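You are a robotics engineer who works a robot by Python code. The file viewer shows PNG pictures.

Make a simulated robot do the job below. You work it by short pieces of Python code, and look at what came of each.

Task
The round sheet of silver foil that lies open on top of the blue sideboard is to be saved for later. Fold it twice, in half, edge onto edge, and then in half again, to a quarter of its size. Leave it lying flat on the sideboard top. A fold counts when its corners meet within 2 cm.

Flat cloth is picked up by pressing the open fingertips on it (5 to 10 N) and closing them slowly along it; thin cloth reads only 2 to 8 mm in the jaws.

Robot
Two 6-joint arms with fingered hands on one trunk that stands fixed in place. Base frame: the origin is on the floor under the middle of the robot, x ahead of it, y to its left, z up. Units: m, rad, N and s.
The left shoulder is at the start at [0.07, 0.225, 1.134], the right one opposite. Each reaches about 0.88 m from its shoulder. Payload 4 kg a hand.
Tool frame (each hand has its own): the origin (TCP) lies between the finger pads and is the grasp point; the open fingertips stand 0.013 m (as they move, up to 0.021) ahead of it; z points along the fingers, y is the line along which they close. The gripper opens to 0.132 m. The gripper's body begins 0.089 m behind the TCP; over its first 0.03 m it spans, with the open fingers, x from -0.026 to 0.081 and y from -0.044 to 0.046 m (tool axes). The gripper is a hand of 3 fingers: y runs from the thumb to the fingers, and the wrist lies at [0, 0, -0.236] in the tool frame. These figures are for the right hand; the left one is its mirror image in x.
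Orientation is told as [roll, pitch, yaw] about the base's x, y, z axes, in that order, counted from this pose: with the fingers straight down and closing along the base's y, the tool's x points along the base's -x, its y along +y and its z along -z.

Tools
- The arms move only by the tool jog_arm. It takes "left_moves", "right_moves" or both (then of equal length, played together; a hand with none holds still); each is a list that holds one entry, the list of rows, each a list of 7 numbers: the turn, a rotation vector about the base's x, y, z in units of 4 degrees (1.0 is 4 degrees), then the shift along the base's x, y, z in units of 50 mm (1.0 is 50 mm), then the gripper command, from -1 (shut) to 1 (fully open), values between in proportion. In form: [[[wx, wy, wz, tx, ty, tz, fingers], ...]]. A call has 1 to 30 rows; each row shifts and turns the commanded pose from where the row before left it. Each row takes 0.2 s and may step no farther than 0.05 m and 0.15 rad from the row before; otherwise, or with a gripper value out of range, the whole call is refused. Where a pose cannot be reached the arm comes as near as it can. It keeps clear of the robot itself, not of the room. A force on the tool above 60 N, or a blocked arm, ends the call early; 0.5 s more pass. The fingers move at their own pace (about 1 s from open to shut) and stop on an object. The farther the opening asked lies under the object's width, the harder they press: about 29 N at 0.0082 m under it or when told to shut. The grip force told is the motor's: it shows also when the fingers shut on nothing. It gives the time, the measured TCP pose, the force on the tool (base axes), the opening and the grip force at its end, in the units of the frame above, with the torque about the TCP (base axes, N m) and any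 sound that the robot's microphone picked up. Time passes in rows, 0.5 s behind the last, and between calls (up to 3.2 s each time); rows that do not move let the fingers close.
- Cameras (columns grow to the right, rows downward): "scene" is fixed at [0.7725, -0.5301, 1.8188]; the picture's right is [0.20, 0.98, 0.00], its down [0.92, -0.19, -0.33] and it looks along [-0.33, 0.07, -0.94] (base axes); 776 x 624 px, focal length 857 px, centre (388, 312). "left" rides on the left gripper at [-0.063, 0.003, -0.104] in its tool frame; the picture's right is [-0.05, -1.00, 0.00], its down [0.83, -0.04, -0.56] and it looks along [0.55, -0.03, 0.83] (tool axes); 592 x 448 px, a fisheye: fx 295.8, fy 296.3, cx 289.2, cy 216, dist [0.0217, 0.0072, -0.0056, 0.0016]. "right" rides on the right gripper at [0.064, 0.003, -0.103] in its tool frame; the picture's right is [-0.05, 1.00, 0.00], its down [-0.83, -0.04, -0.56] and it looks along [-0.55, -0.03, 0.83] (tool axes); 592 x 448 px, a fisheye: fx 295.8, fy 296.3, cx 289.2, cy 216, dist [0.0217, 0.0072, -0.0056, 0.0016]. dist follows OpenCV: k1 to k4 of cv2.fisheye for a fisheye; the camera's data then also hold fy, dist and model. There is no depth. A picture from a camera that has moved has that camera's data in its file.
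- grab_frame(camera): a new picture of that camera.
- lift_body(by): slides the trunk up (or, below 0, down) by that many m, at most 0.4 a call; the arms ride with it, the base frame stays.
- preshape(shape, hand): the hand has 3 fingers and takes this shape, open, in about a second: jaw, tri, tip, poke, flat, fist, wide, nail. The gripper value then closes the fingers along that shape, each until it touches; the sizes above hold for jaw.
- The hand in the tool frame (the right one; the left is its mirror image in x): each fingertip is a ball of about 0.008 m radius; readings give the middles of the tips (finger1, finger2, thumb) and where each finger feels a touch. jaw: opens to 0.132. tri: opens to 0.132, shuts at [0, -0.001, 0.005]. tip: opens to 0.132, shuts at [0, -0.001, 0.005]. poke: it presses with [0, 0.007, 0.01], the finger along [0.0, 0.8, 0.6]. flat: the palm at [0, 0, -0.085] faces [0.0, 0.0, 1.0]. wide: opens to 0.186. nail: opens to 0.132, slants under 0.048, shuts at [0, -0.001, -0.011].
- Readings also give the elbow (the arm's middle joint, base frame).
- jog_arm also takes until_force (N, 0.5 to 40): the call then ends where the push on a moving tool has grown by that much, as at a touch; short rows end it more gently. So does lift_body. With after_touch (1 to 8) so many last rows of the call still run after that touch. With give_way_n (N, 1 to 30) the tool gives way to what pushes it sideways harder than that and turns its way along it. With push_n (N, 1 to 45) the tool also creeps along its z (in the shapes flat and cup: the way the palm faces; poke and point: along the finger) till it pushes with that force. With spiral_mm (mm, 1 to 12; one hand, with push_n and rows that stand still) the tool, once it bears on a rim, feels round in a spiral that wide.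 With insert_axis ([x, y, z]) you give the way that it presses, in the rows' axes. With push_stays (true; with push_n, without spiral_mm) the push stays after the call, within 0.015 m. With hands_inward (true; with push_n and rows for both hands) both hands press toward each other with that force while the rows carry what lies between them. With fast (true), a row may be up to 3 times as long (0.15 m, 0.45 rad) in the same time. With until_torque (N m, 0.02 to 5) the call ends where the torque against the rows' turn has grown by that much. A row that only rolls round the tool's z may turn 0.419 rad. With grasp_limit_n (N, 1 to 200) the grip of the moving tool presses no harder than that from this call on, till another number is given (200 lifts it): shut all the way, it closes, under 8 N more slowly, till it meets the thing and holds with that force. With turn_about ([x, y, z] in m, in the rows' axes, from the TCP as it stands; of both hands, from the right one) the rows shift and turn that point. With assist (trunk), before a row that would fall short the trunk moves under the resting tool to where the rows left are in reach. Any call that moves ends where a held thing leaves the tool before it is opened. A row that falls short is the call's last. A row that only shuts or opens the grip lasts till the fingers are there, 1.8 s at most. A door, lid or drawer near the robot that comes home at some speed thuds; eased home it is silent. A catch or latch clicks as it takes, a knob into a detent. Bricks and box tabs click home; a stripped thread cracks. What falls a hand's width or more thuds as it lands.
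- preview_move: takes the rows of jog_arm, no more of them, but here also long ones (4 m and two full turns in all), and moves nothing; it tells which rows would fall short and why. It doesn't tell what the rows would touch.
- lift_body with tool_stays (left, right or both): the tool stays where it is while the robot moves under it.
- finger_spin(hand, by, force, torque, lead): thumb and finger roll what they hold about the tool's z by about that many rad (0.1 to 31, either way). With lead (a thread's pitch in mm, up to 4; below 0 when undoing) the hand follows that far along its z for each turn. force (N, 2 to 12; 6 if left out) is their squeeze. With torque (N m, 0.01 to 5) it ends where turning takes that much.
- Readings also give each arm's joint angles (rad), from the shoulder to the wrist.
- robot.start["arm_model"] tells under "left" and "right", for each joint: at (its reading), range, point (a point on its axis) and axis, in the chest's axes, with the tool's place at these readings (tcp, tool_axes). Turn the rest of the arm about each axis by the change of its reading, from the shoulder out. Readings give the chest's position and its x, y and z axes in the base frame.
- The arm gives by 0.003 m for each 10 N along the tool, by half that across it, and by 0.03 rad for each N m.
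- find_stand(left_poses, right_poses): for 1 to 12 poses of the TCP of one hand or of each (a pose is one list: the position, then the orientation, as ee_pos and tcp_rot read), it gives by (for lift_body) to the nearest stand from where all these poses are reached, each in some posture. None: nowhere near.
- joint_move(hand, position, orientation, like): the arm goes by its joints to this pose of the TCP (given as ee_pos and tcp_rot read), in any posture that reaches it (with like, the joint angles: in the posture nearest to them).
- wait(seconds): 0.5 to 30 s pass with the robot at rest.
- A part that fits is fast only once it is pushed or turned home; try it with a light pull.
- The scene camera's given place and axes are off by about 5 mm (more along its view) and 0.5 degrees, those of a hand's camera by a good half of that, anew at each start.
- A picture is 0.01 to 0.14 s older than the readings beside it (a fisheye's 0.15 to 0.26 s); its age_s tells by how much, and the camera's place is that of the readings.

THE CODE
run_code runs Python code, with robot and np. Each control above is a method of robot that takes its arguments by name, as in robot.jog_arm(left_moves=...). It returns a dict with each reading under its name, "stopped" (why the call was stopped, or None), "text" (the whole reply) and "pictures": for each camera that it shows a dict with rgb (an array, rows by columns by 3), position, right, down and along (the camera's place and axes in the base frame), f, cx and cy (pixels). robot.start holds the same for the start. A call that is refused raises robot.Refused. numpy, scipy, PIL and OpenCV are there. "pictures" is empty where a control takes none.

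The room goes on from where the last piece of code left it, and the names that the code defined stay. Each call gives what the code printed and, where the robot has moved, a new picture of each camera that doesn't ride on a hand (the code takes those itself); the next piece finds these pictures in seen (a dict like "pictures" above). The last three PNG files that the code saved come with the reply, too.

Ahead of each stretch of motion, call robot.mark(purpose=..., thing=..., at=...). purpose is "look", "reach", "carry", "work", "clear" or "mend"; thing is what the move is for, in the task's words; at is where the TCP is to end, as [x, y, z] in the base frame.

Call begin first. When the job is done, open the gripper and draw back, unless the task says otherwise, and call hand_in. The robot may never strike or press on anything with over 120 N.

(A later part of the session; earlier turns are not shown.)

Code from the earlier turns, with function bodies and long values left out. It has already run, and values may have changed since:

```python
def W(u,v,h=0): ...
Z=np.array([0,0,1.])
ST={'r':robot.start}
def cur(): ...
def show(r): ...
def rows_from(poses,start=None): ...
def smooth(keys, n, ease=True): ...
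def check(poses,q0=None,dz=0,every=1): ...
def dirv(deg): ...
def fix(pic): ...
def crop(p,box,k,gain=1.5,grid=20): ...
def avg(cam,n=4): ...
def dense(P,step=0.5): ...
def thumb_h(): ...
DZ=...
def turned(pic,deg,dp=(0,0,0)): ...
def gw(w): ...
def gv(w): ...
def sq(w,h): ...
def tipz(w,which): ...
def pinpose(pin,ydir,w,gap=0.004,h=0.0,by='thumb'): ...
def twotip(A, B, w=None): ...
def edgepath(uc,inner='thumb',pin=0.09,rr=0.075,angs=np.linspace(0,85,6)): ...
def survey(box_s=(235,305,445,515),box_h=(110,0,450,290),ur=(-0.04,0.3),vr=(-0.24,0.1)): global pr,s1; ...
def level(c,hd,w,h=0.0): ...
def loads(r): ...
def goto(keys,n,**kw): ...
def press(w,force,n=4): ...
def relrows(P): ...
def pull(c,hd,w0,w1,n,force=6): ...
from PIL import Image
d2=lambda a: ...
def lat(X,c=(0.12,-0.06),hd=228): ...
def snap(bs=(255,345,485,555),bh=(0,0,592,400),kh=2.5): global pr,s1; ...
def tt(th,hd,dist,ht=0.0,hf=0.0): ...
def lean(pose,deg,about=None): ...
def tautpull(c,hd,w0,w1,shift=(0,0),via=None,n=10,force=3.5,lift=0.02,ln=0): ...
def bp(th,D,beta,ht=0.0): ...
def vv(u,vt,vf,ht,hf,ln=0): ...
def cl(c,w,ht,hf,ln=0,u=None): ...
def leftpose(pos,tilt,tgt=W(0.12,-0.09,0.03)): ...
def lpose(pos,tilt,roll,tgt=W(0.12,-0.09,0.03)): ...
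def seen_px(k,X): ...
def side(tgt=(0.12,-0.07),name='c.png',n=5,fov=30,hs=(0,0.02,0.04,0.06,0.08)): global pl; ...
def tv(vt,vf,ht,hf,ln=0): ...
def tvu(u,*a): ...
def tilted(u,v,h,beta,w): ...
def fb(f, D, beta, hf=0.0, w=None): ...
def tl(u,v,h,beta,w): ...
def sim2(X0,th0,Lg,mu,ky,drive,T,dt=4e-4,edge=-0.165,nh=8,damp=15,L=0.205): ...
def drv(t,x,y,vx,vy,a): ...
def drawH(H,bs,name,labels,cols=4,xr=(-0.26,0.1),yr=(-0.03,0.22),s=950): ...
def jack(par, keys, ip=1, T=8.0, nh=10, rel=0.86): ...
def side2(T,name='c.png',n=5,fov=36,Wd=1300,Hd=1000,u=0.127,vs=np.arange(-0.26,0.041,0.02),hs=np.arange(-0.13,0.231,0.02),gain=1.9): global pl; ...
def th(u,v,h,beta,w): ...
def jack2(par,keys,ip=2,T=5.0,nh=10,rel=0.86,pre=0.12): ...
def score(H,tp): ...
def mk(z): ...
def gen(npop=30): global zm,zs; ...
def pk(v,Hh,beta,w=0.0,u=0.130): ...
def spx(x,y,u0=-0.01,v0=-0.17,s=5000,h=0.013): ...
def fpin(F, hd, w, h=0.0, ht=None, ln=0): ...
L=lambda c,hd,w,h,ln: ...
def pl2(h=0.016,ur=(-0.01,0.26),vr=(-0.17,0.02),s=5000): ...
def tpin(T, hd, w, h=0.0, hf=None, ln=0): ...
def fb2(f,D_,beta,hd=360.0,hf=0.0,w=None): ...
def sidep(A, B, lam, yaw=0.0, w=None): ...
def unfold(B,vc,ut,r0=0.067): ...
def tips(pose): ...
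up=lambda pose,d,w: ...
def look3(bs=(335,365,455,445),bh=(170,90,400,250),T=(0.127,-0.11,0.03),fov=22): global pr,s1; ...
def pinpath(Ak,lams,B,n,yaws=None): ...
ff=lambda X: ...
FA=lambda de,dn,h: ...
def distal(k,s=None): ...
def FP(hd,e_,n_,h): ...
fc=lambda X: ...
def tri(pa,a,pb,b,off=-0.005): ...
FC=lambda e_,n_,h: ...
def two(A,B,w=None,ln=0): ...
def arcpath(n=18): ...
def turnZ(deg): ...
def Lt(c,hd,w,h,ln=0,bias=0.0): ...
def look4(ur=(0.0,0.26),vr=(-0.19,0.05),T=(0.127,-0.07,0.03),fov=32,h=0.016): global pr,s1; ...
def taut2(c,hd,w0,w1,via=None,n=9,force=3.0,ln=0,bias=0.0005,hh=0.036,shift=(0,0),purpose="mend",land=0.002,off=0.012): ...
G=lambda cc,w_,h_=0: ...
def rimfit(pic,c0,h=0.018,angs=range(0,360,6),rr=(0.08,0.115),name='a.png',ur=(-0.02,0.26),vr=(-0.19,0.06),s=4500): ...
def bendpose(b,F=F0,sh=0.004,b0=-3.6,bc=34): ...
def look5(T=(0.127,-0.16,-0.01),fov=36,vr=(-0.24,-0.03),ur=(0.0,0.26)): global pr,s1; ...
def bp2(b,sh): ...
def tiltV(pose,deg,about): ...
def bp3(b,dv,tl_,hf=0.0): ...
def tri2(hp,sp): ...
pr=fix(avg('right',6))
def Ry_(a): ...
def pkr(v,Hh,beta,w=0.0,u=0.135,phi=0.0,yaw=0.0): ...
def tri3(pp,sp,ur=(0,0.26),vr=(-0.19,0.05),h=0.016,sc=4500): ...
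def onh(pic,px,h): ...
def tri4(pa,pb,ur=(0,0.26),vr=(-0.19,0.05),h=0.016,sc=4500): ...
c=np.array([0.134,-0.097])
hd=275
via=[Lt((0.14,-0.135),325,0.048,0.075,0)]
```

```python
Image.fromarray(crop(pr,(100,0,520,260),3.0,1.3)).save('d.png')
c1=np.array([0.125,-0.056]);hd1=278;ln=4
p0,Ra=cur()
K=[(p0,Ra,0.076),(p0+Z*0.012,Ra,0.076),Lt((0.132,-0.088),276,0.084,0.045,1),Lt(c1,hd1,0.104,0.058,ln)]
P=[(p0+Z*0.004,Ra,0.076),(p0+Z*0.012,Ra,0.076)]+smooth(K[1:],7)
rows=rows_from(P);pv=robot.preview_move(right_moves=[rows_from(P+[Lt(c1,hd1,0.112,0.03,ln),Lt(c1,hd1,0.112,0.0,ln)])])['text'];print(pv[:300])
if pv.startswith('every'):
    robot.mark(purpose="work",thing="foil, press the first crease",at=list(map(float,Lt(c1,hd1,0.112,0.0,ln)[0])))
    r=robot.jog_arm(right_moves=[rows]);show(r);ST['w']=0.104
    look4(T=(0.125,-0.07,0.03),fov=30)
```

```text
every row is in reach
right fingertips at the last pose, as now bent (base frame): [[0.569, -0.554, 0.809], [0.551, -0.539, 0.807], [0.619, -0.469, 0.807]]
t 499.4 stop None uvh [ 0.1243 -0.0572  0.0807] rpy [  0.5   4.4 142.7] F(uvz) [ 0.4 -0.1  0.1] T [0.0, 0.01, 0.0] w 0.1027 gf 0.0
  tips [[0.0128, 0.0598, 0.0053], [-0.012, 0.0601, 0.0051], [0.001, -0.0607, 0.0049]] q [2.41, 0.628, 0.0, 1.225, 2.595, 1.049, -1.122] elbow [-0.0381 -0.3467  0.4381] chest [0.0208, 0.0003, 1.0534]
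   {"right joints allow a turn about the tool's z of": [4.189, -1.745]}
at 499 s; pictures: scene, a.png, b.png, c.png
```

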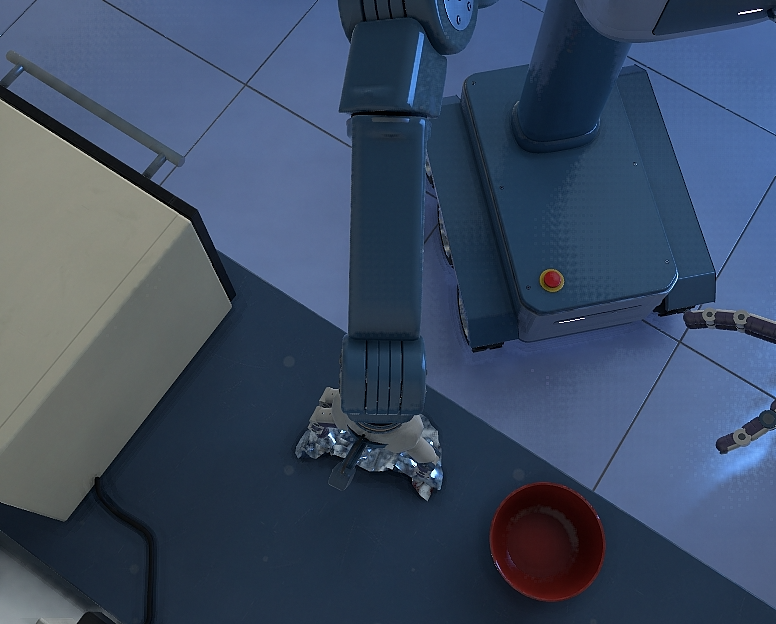

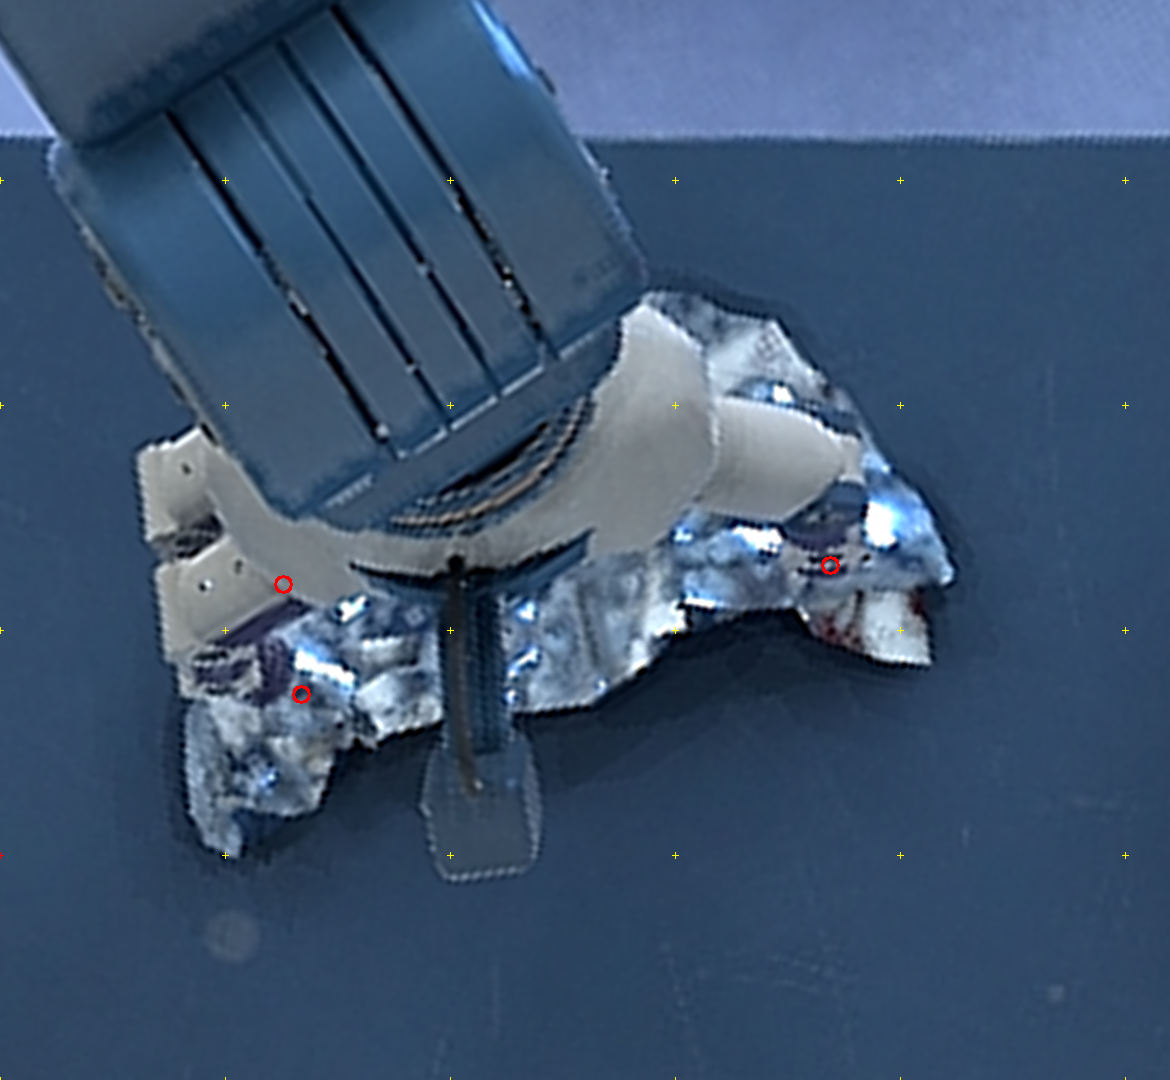

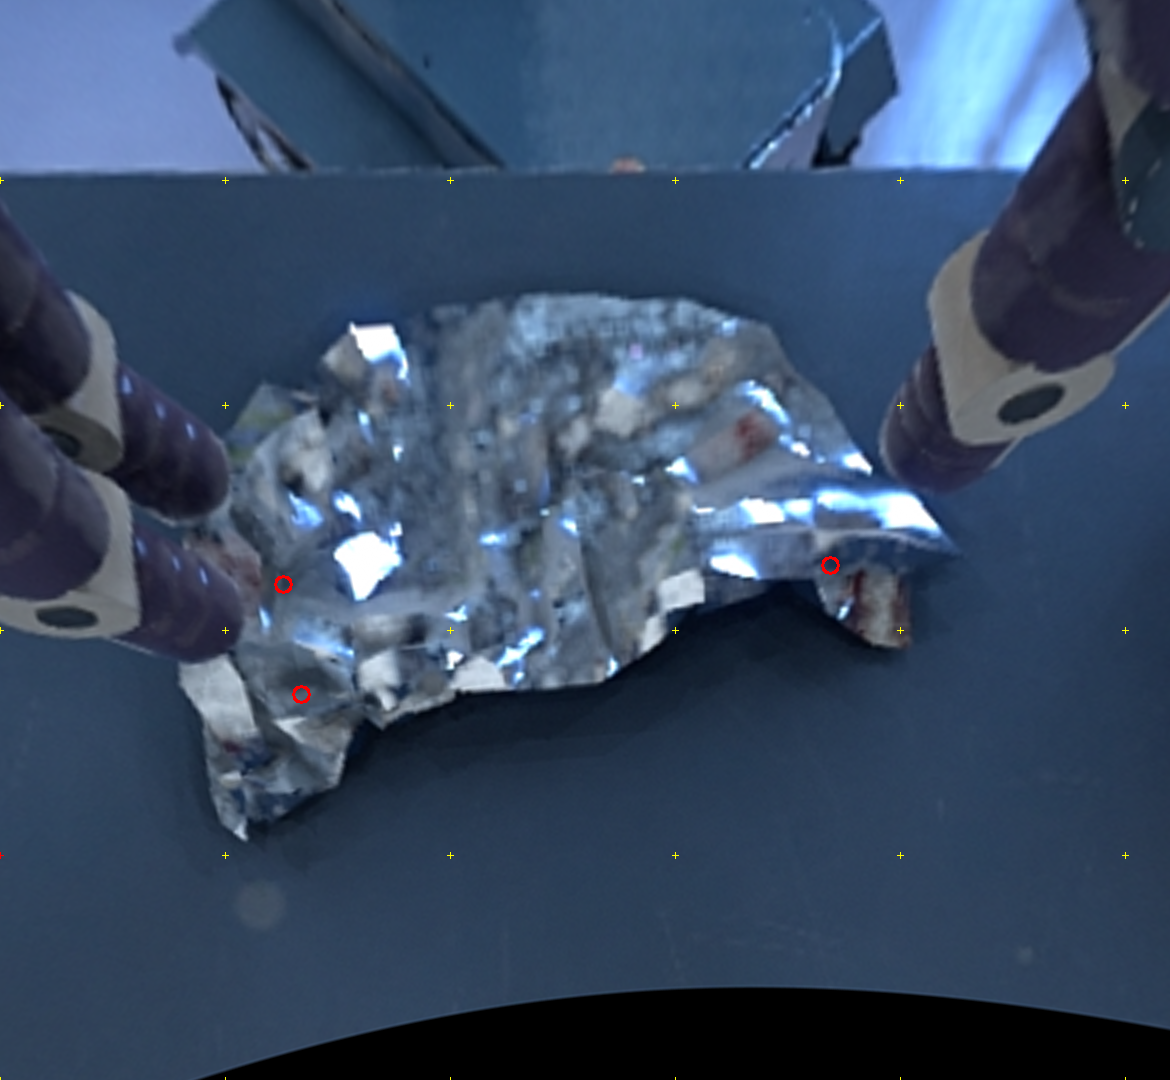

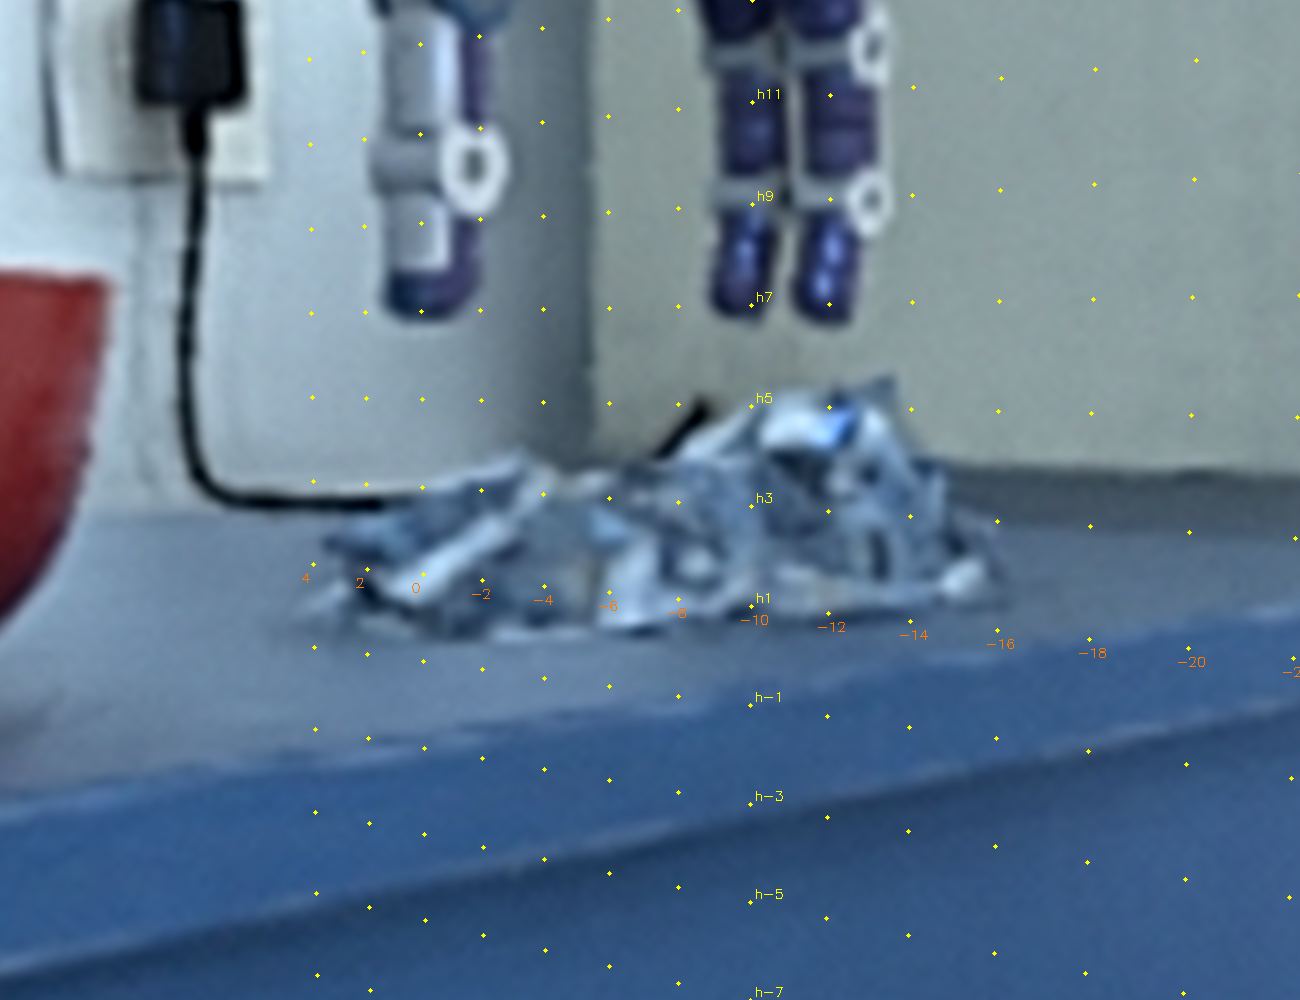

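```python
pr=fix(avg('right',4))
Image.fromarray(crop(pr,(140,60,460,260),4.2,1.3)).save('b.png')
side2((0.09,-0.06,0.03),fov=20,n=8,gain=1.7,u=0.055)
import shutil;shutil.copy('d.png','e.png')
```

```text
at 499 s; pictures: b.png, c.png, e.png
```

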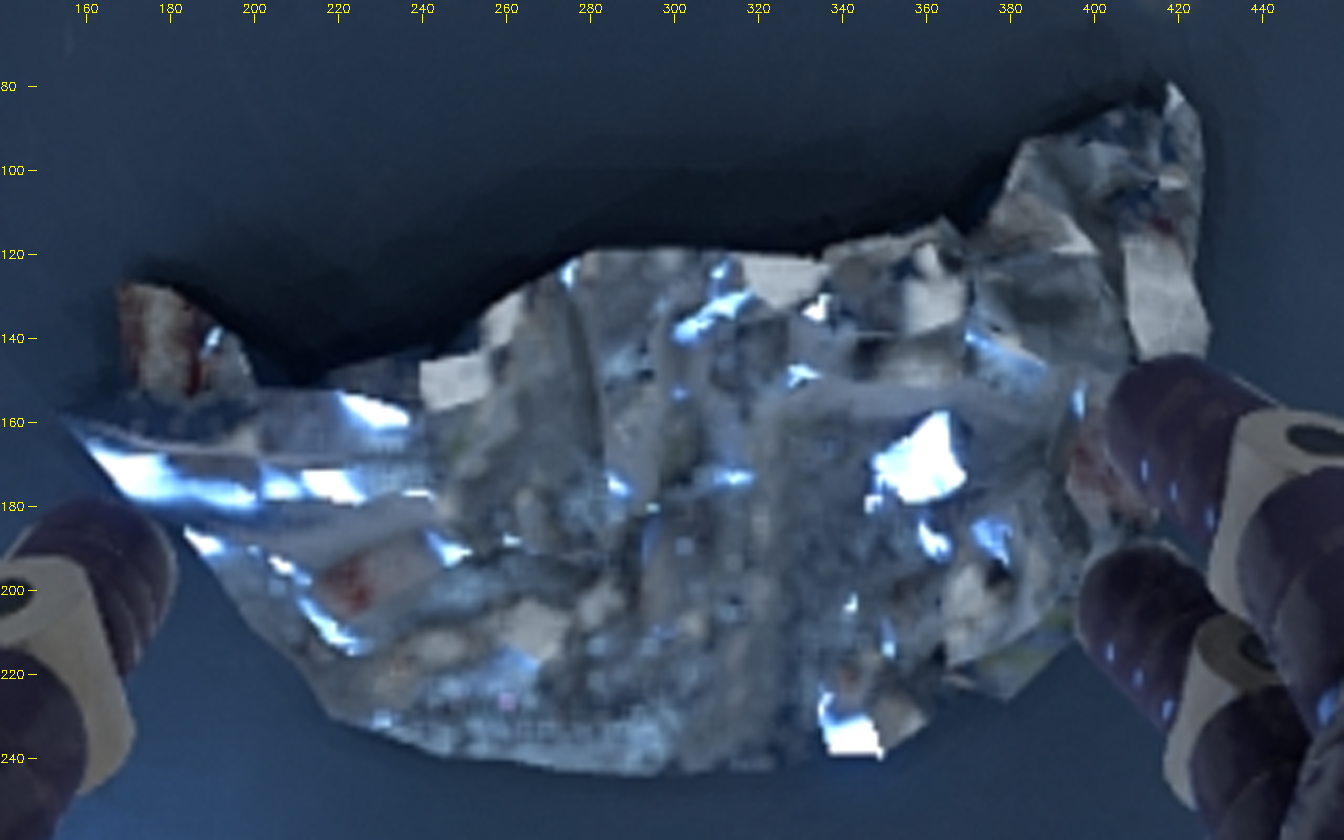

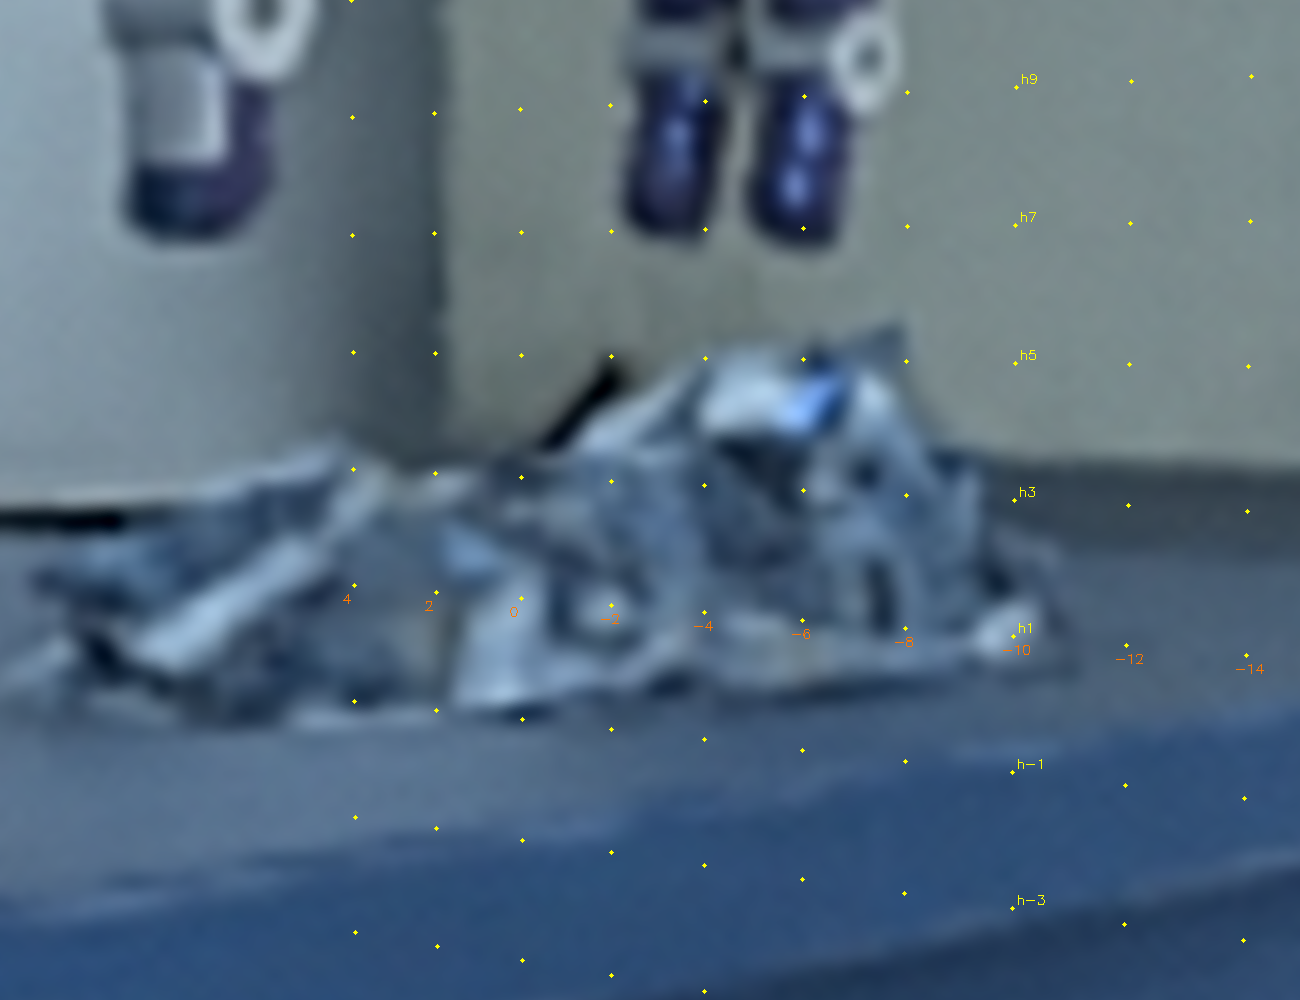

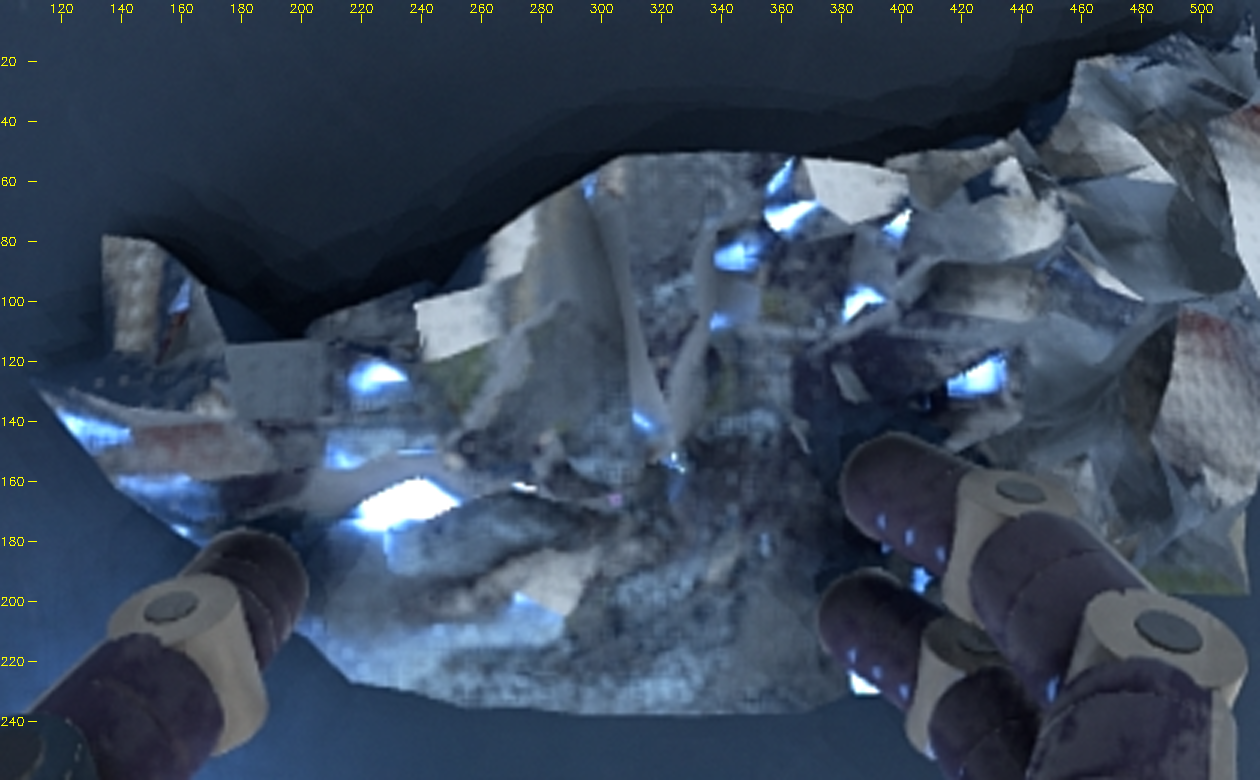

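```python
def tt(A,B,ln=0): return lean(twotip(W(*A),W(*B)),ln)
A0=(0.186,-0.068)
ln=4
D_=[tt((A0[0],A0[1],0.060),(0.072,-0.054,0.076),ln),tt((A0[0],A0[1],0.042),(0.073,-0.056,0.070),ln),tt((A0[0],A0[1],0.028),(0.074,-0.057,0.066),ln),tt((A0[0],A0[1],0.0205),(0.074,-0.057,0.062),ln)]
ARC=[tt((A0[0],A0[1],0.0197),(u_,-0.057,h_),ln) for u_,h_ in [(0.070,0.058),(0.064,0.053),(0.058,0.047),(0.053,0.040),(0.049,0.033),(0.046,0.026),(0.0445,0.0215)]]
print([round(p[2],4) for p in D_+ARC])
check(D_+ARC,dz=DZ,every=2)
P=smooth([(cur()[0],cur()[1],0.104)]+D_,9)
print([round(p[2],4) for p in P])
print(robot.preview_move(right_moves=[rows_from(P+ARC)])['text'][:300])
```

```text
[0.098, 0.099, 0.1008, 0.1019, 0.1046, 0.1089, 0.1133, 0.117, 0.1201, 0.1226, 0.1239]
0 [ 0.1296 -0.0614  0.0722] [ 2.34  0.53  1.19  2.55  1.09 -1.03] err 0.0 0.0 elb [ 0.01 -0.33  0.43] wr [ 0.16 -0.08  0.31] oven 0.249
2 [ 0.1314 -0.0629  0.051 ] [ 2.21  0.43  1.12  2.5   1.17 -0.93] err 0.0 0.0 elb [ 0.06 -0.33  0.41] wr [ 0.21 -0.09  0.27] oven 0.279
4 [ 0.1294 -0.0629  0.0429] [ 2.2   0.44  1.13  2.5   1.14 -0.93] err 0.0 0.0 elb [ 0.05 -0.33  0.41] wr [ 0.2  -0.09  0.27] oven 0.275
6 [ 0.1229 -0.0629  0.0375] [ 2.26  0.51  1.19  2.52  1.07 -0.96] err 0.0 0.0 elb [ 0.03 -0.33  0.41] wr [ 0.17 -0.08  0.27] oven 0.25
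8 [ 0.1179 -0.0628  0.0306] [ 2.3   0.59  1.24  2.54  0.99 -0.99] err 0.0 0.0 elb [-0.   -0.32  0.41] wr [ 0.14 -0.08  0.26] oven 0.223
10 [ 0.1153 -0.0628  0.0249] [ 2.33  0.65  1.28  2.56  0.94 -1.03] err 0.0 0.0 elb [-0.02 -0.32  0.41] wr [ 0.12 -0.08  0.26] oven 0.202
[0.1029, 0.1014, 0.0996, 0.0981, 0.0986, 0.0992, 0.1001, 0.1009, 0.1019]
every row is in reach
right fingertips at the last pose, as now bent (base frame): [[0.549, -0.563, 0.811], [0.531, -0.548, 0.81], [0.619, -0.464, 0.809]]
at 499 s; pictures: scene
```

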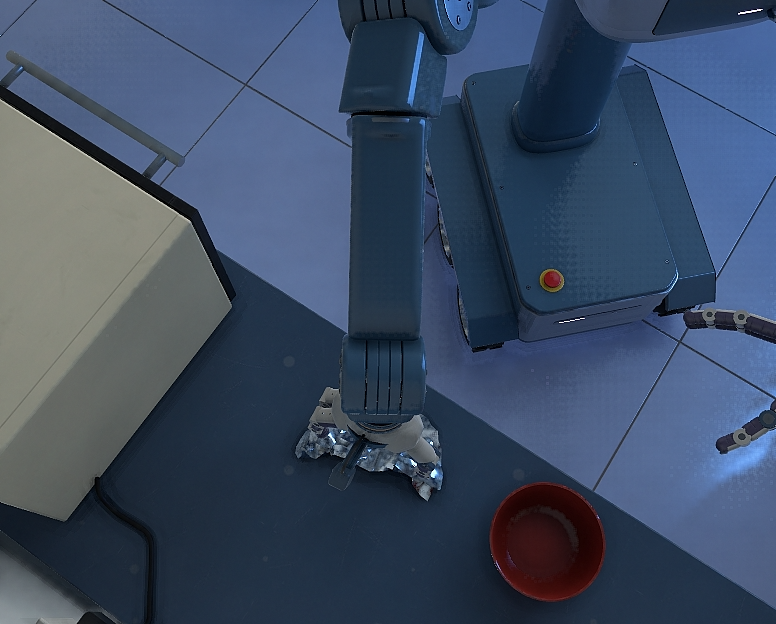

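```python
def ta(A,hd,w,hB,ln=0):
    D0=w+0.018;dh=hB-A[2];B=W(*A)+dirv(hd)*np.sqrt(D0**2-dh**2)+Z*dh
    p,Rm,_=twotip(W(*A),B);return lean((p,Rm,w),ln)
hd1=275
D_=[ta((0.186,-0.068,0.058),hd1,0.104,0.075,ln),ta((0.186,-0.068,0.040),hd1,0.104,0.069,ln),ta((0.186,-0.068,0.028),hd1,0.104,0.065,ln),ta((0.186,-0.068,0.0200),hd1,0.104,0.062,ln)]
P=smooth([(cur()[0],cur()[1],0.104)]+D_,9)
print(tips(P[-1]))
r=robot.jog_arm(right_moves=[rows_from(P)],until_force=3);show(r);print(thumb_h())
look4(T=(0.11,-0.06,0.03),fov=26)
```

```text
[array([ 0.0732, -0.046 ,  0.0628]), array([ 0.0706, -0.0698,  0.0612]), array([ 0.186, -0.068,  0.02 ])]
t 502.1 stop stopped in row 9 (right hand): the force on the tool changed by as much as was asked; the commanded pose now lies on the row's line, as far along as the tool got uvh [ 0.1302 -0.0632  0.0463] rpy [ 20.9   3.7 141.1] F(uvz) [ 0.1 -0.2  1. ] T [0.06, -0.03, -0.03] w 0.1033 gf 0.2
  tips [[0.0128, 0.0598, 0.0053], [-0.012, 0.0601, 0.0051], [0.001, -0.0607, 0.0049]] q [2.187, 0.417, 0.0, 1.107, 2.489, 1.176, -0.92] elbow [ 0.0437 -0.3495  0.4111] chest [0.0207, 0.0005, 1.0534]
   {"right joints allow a turn about the tool's z of": [3.84, -1.92], 'stopped in row 9 (right hand)': "the force on the tool changed by as much as was asked; the commanded pose now lies on the row's line, as far along as the tool got"}
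[array([ 0.0741, -0.045 ,  0.0634]), array([ 0.0711, -0.0696,  0.0621]), array([ 0.1851, -0.0667,  0.0202])]
at 502 s; pictures: scene, a.png, b.png, c.png
```

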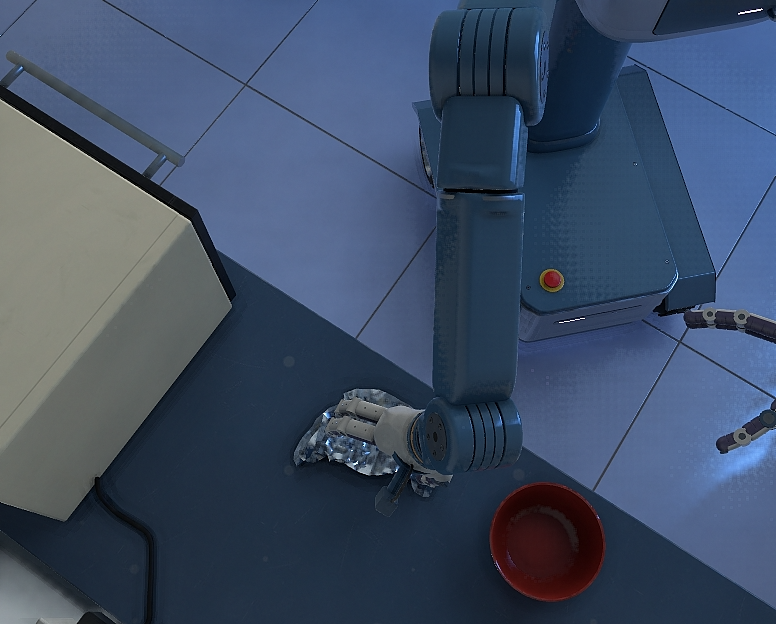

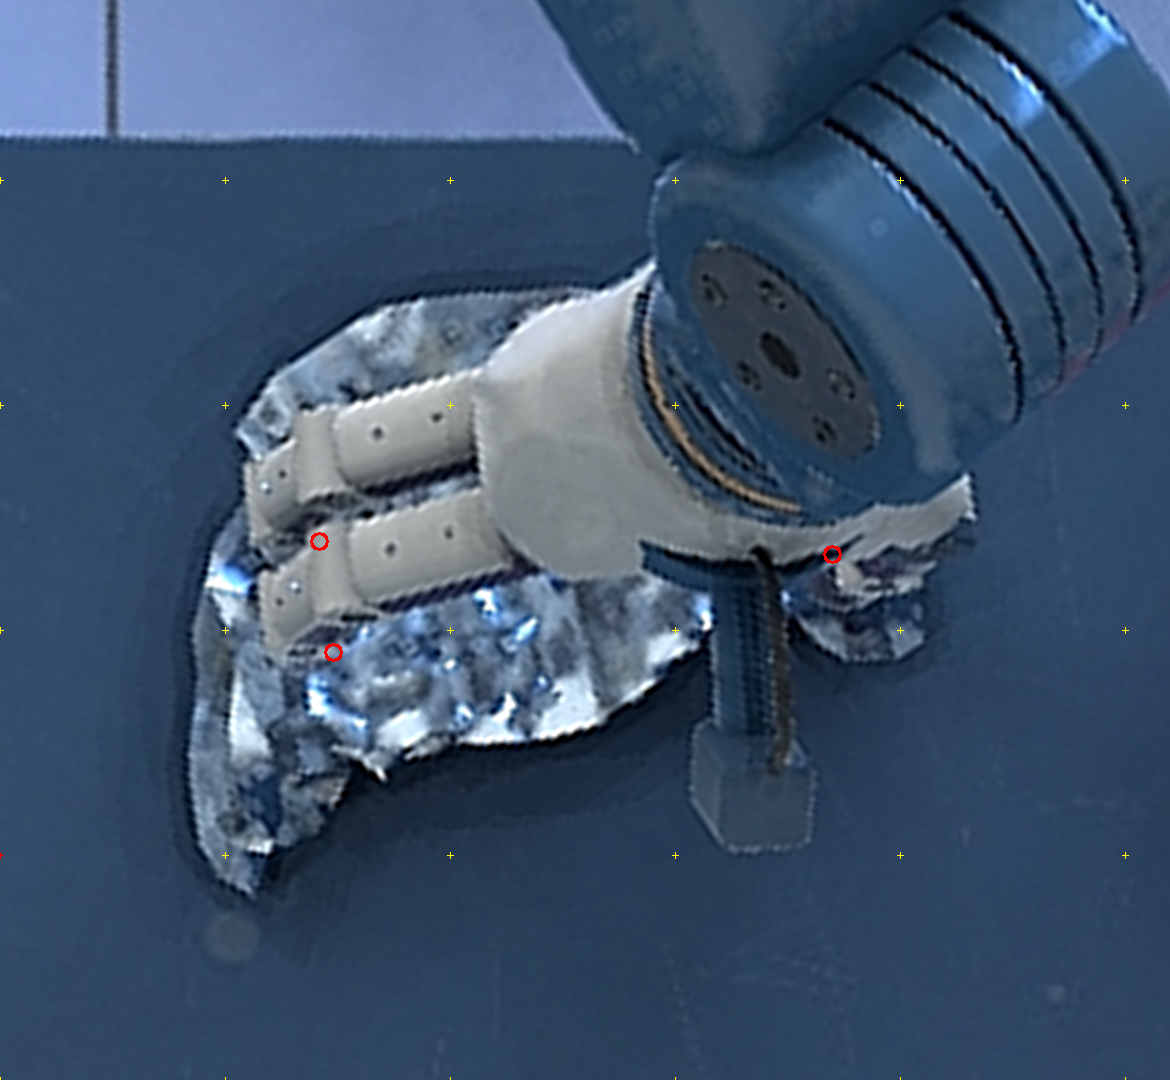

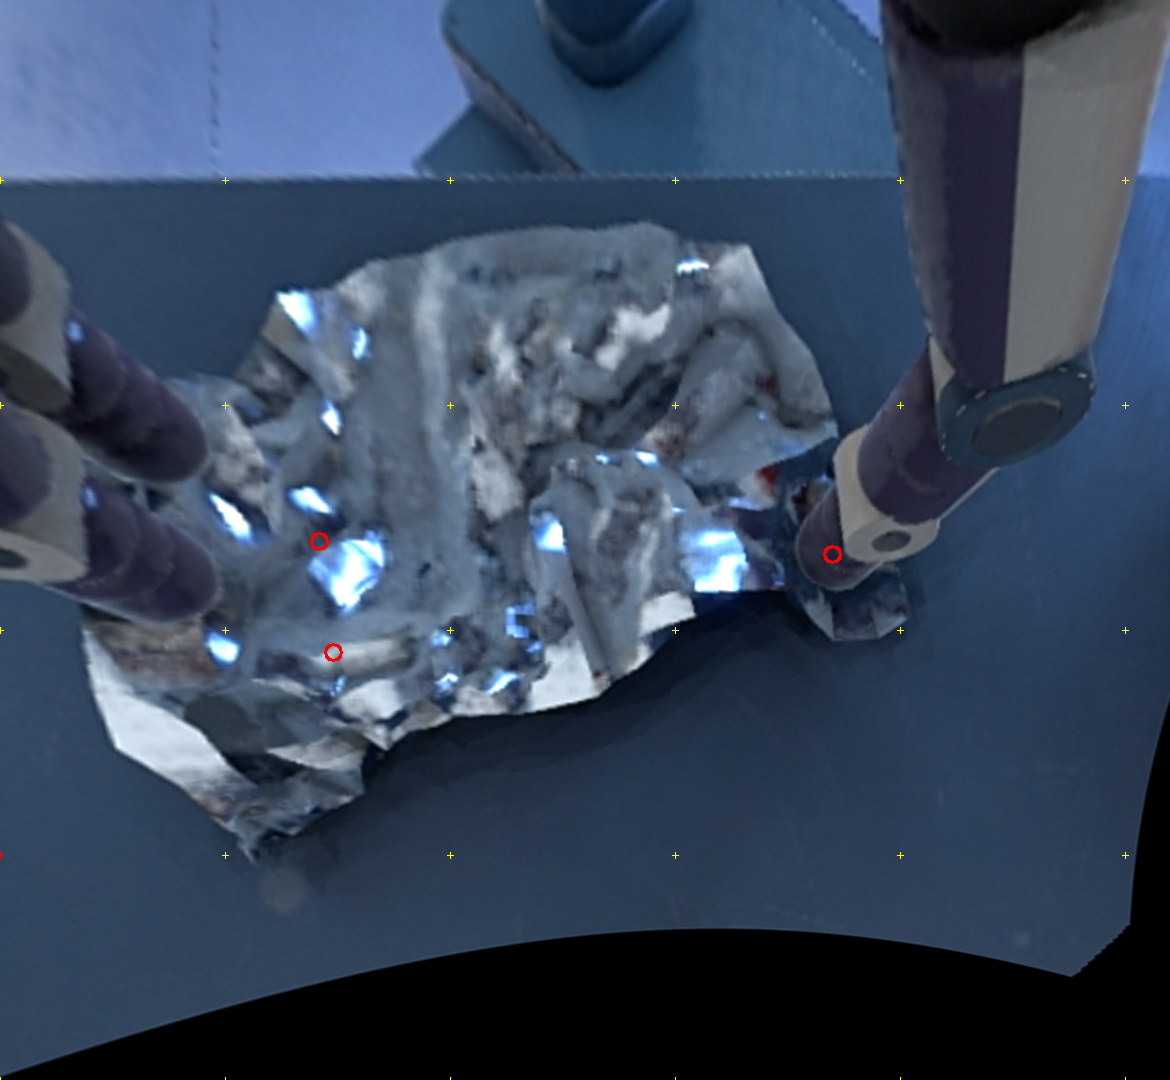

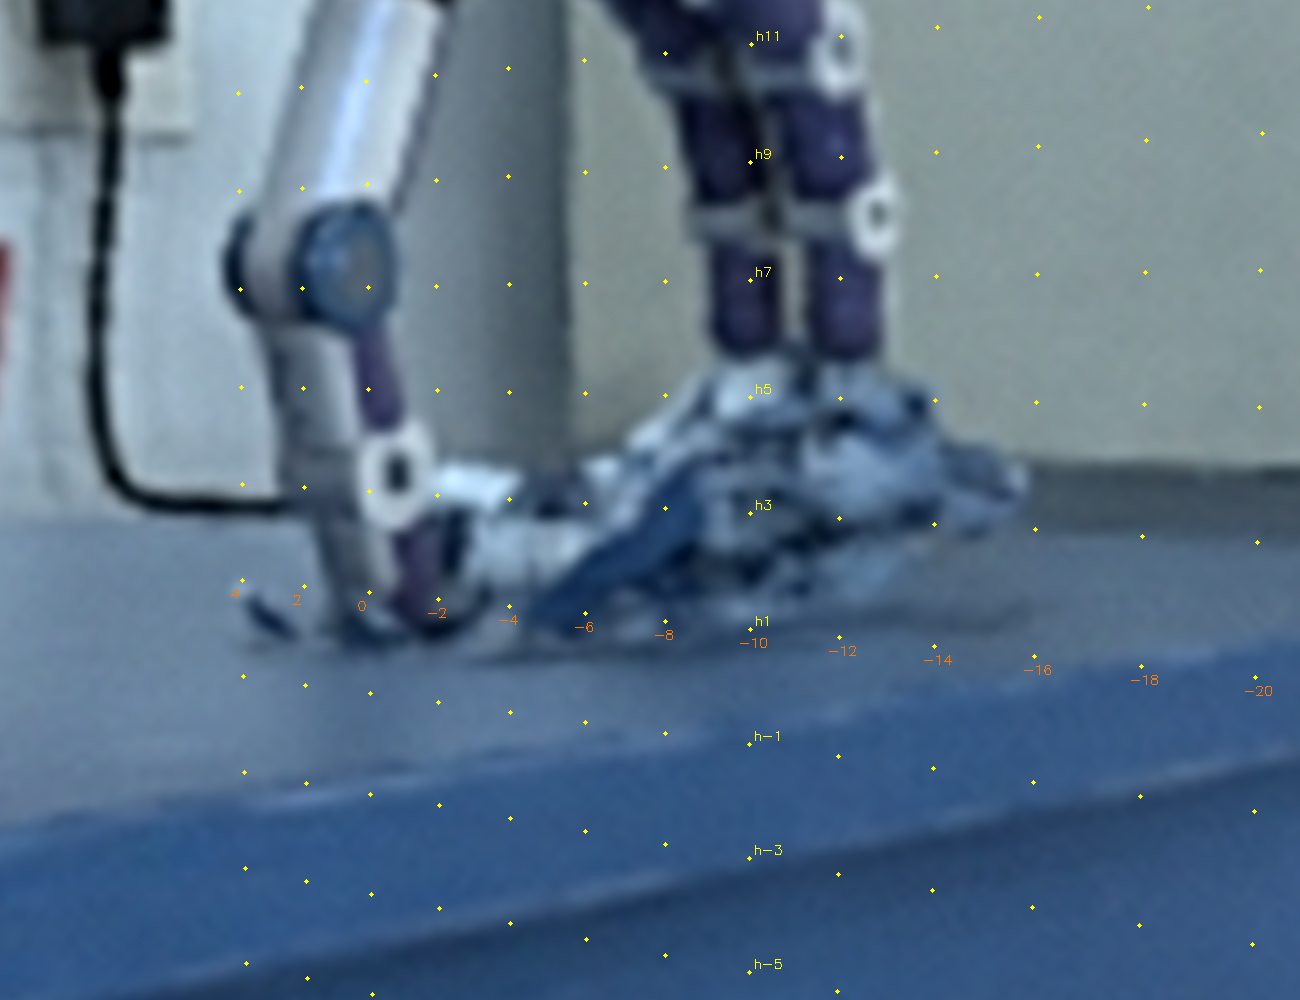

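```python
A=(0.1853,-0.0670,0.0199)
keys=[(0.104,0.0625),(0.108,0.056),(0.112,0.050),(0.112,0.046),(0.116,0.040),(0.116,0.035),(0.120,0.029),(0.120,0.025),(0.124,0.0215),(0.124,0.0205)]
P=[ta(A,hd1,w_,h_,ln) for w_,h_ in keys]
print(tips(P[-1]))
r=robot.jog_arm(right_moves=[relrows(P)]);show(r);print(thumb_h(),np.round(loads(r),2));ST['w']=0.124
look4(T=(0.11,-0.06,0.03),fov=26)
```

```text
[array([ 0.0449, -0.0426,  0.0213]), array([ 0.0428, -0.0665,  0.0197]), array([ 0.1853, -0.067 ,  0.0199])]
t 504.4 stop None uvh [ 0.114  -0.0616  0.0256] rpy [  0.3   4.  139.6] F(uvz) [-0.1 -0.3 -0.5] T [-0.03, -0.03, -0.03] w 0.123 gf 0.2
  tips [[0.0119, 0.0701, 0.0056], [-0.0111, 0.0705, 0.0046], [-0.0001, -0.0726, 0.0037]] q [2.334, 0.661, 0.0, 1.272, 2.574, 0.937, -1.058] elbow [-0.0403 -0.3382  0.4189] chest [0.0209, 0.0004, 1.0534]
   {"right joints allow a turn about the tool's z of": [4.014, -1.92]}
[array([ 0.0452, -0.0433,  0.0213]), array([ 0.0428, -0.0661,  0.0207]), array([ 0.1863, -0.0677,  0.0215])] [-0.5  -0.21 -0.29 -0.01]
at 504 s; pictures: scene, a.png, b.png, c.png
```

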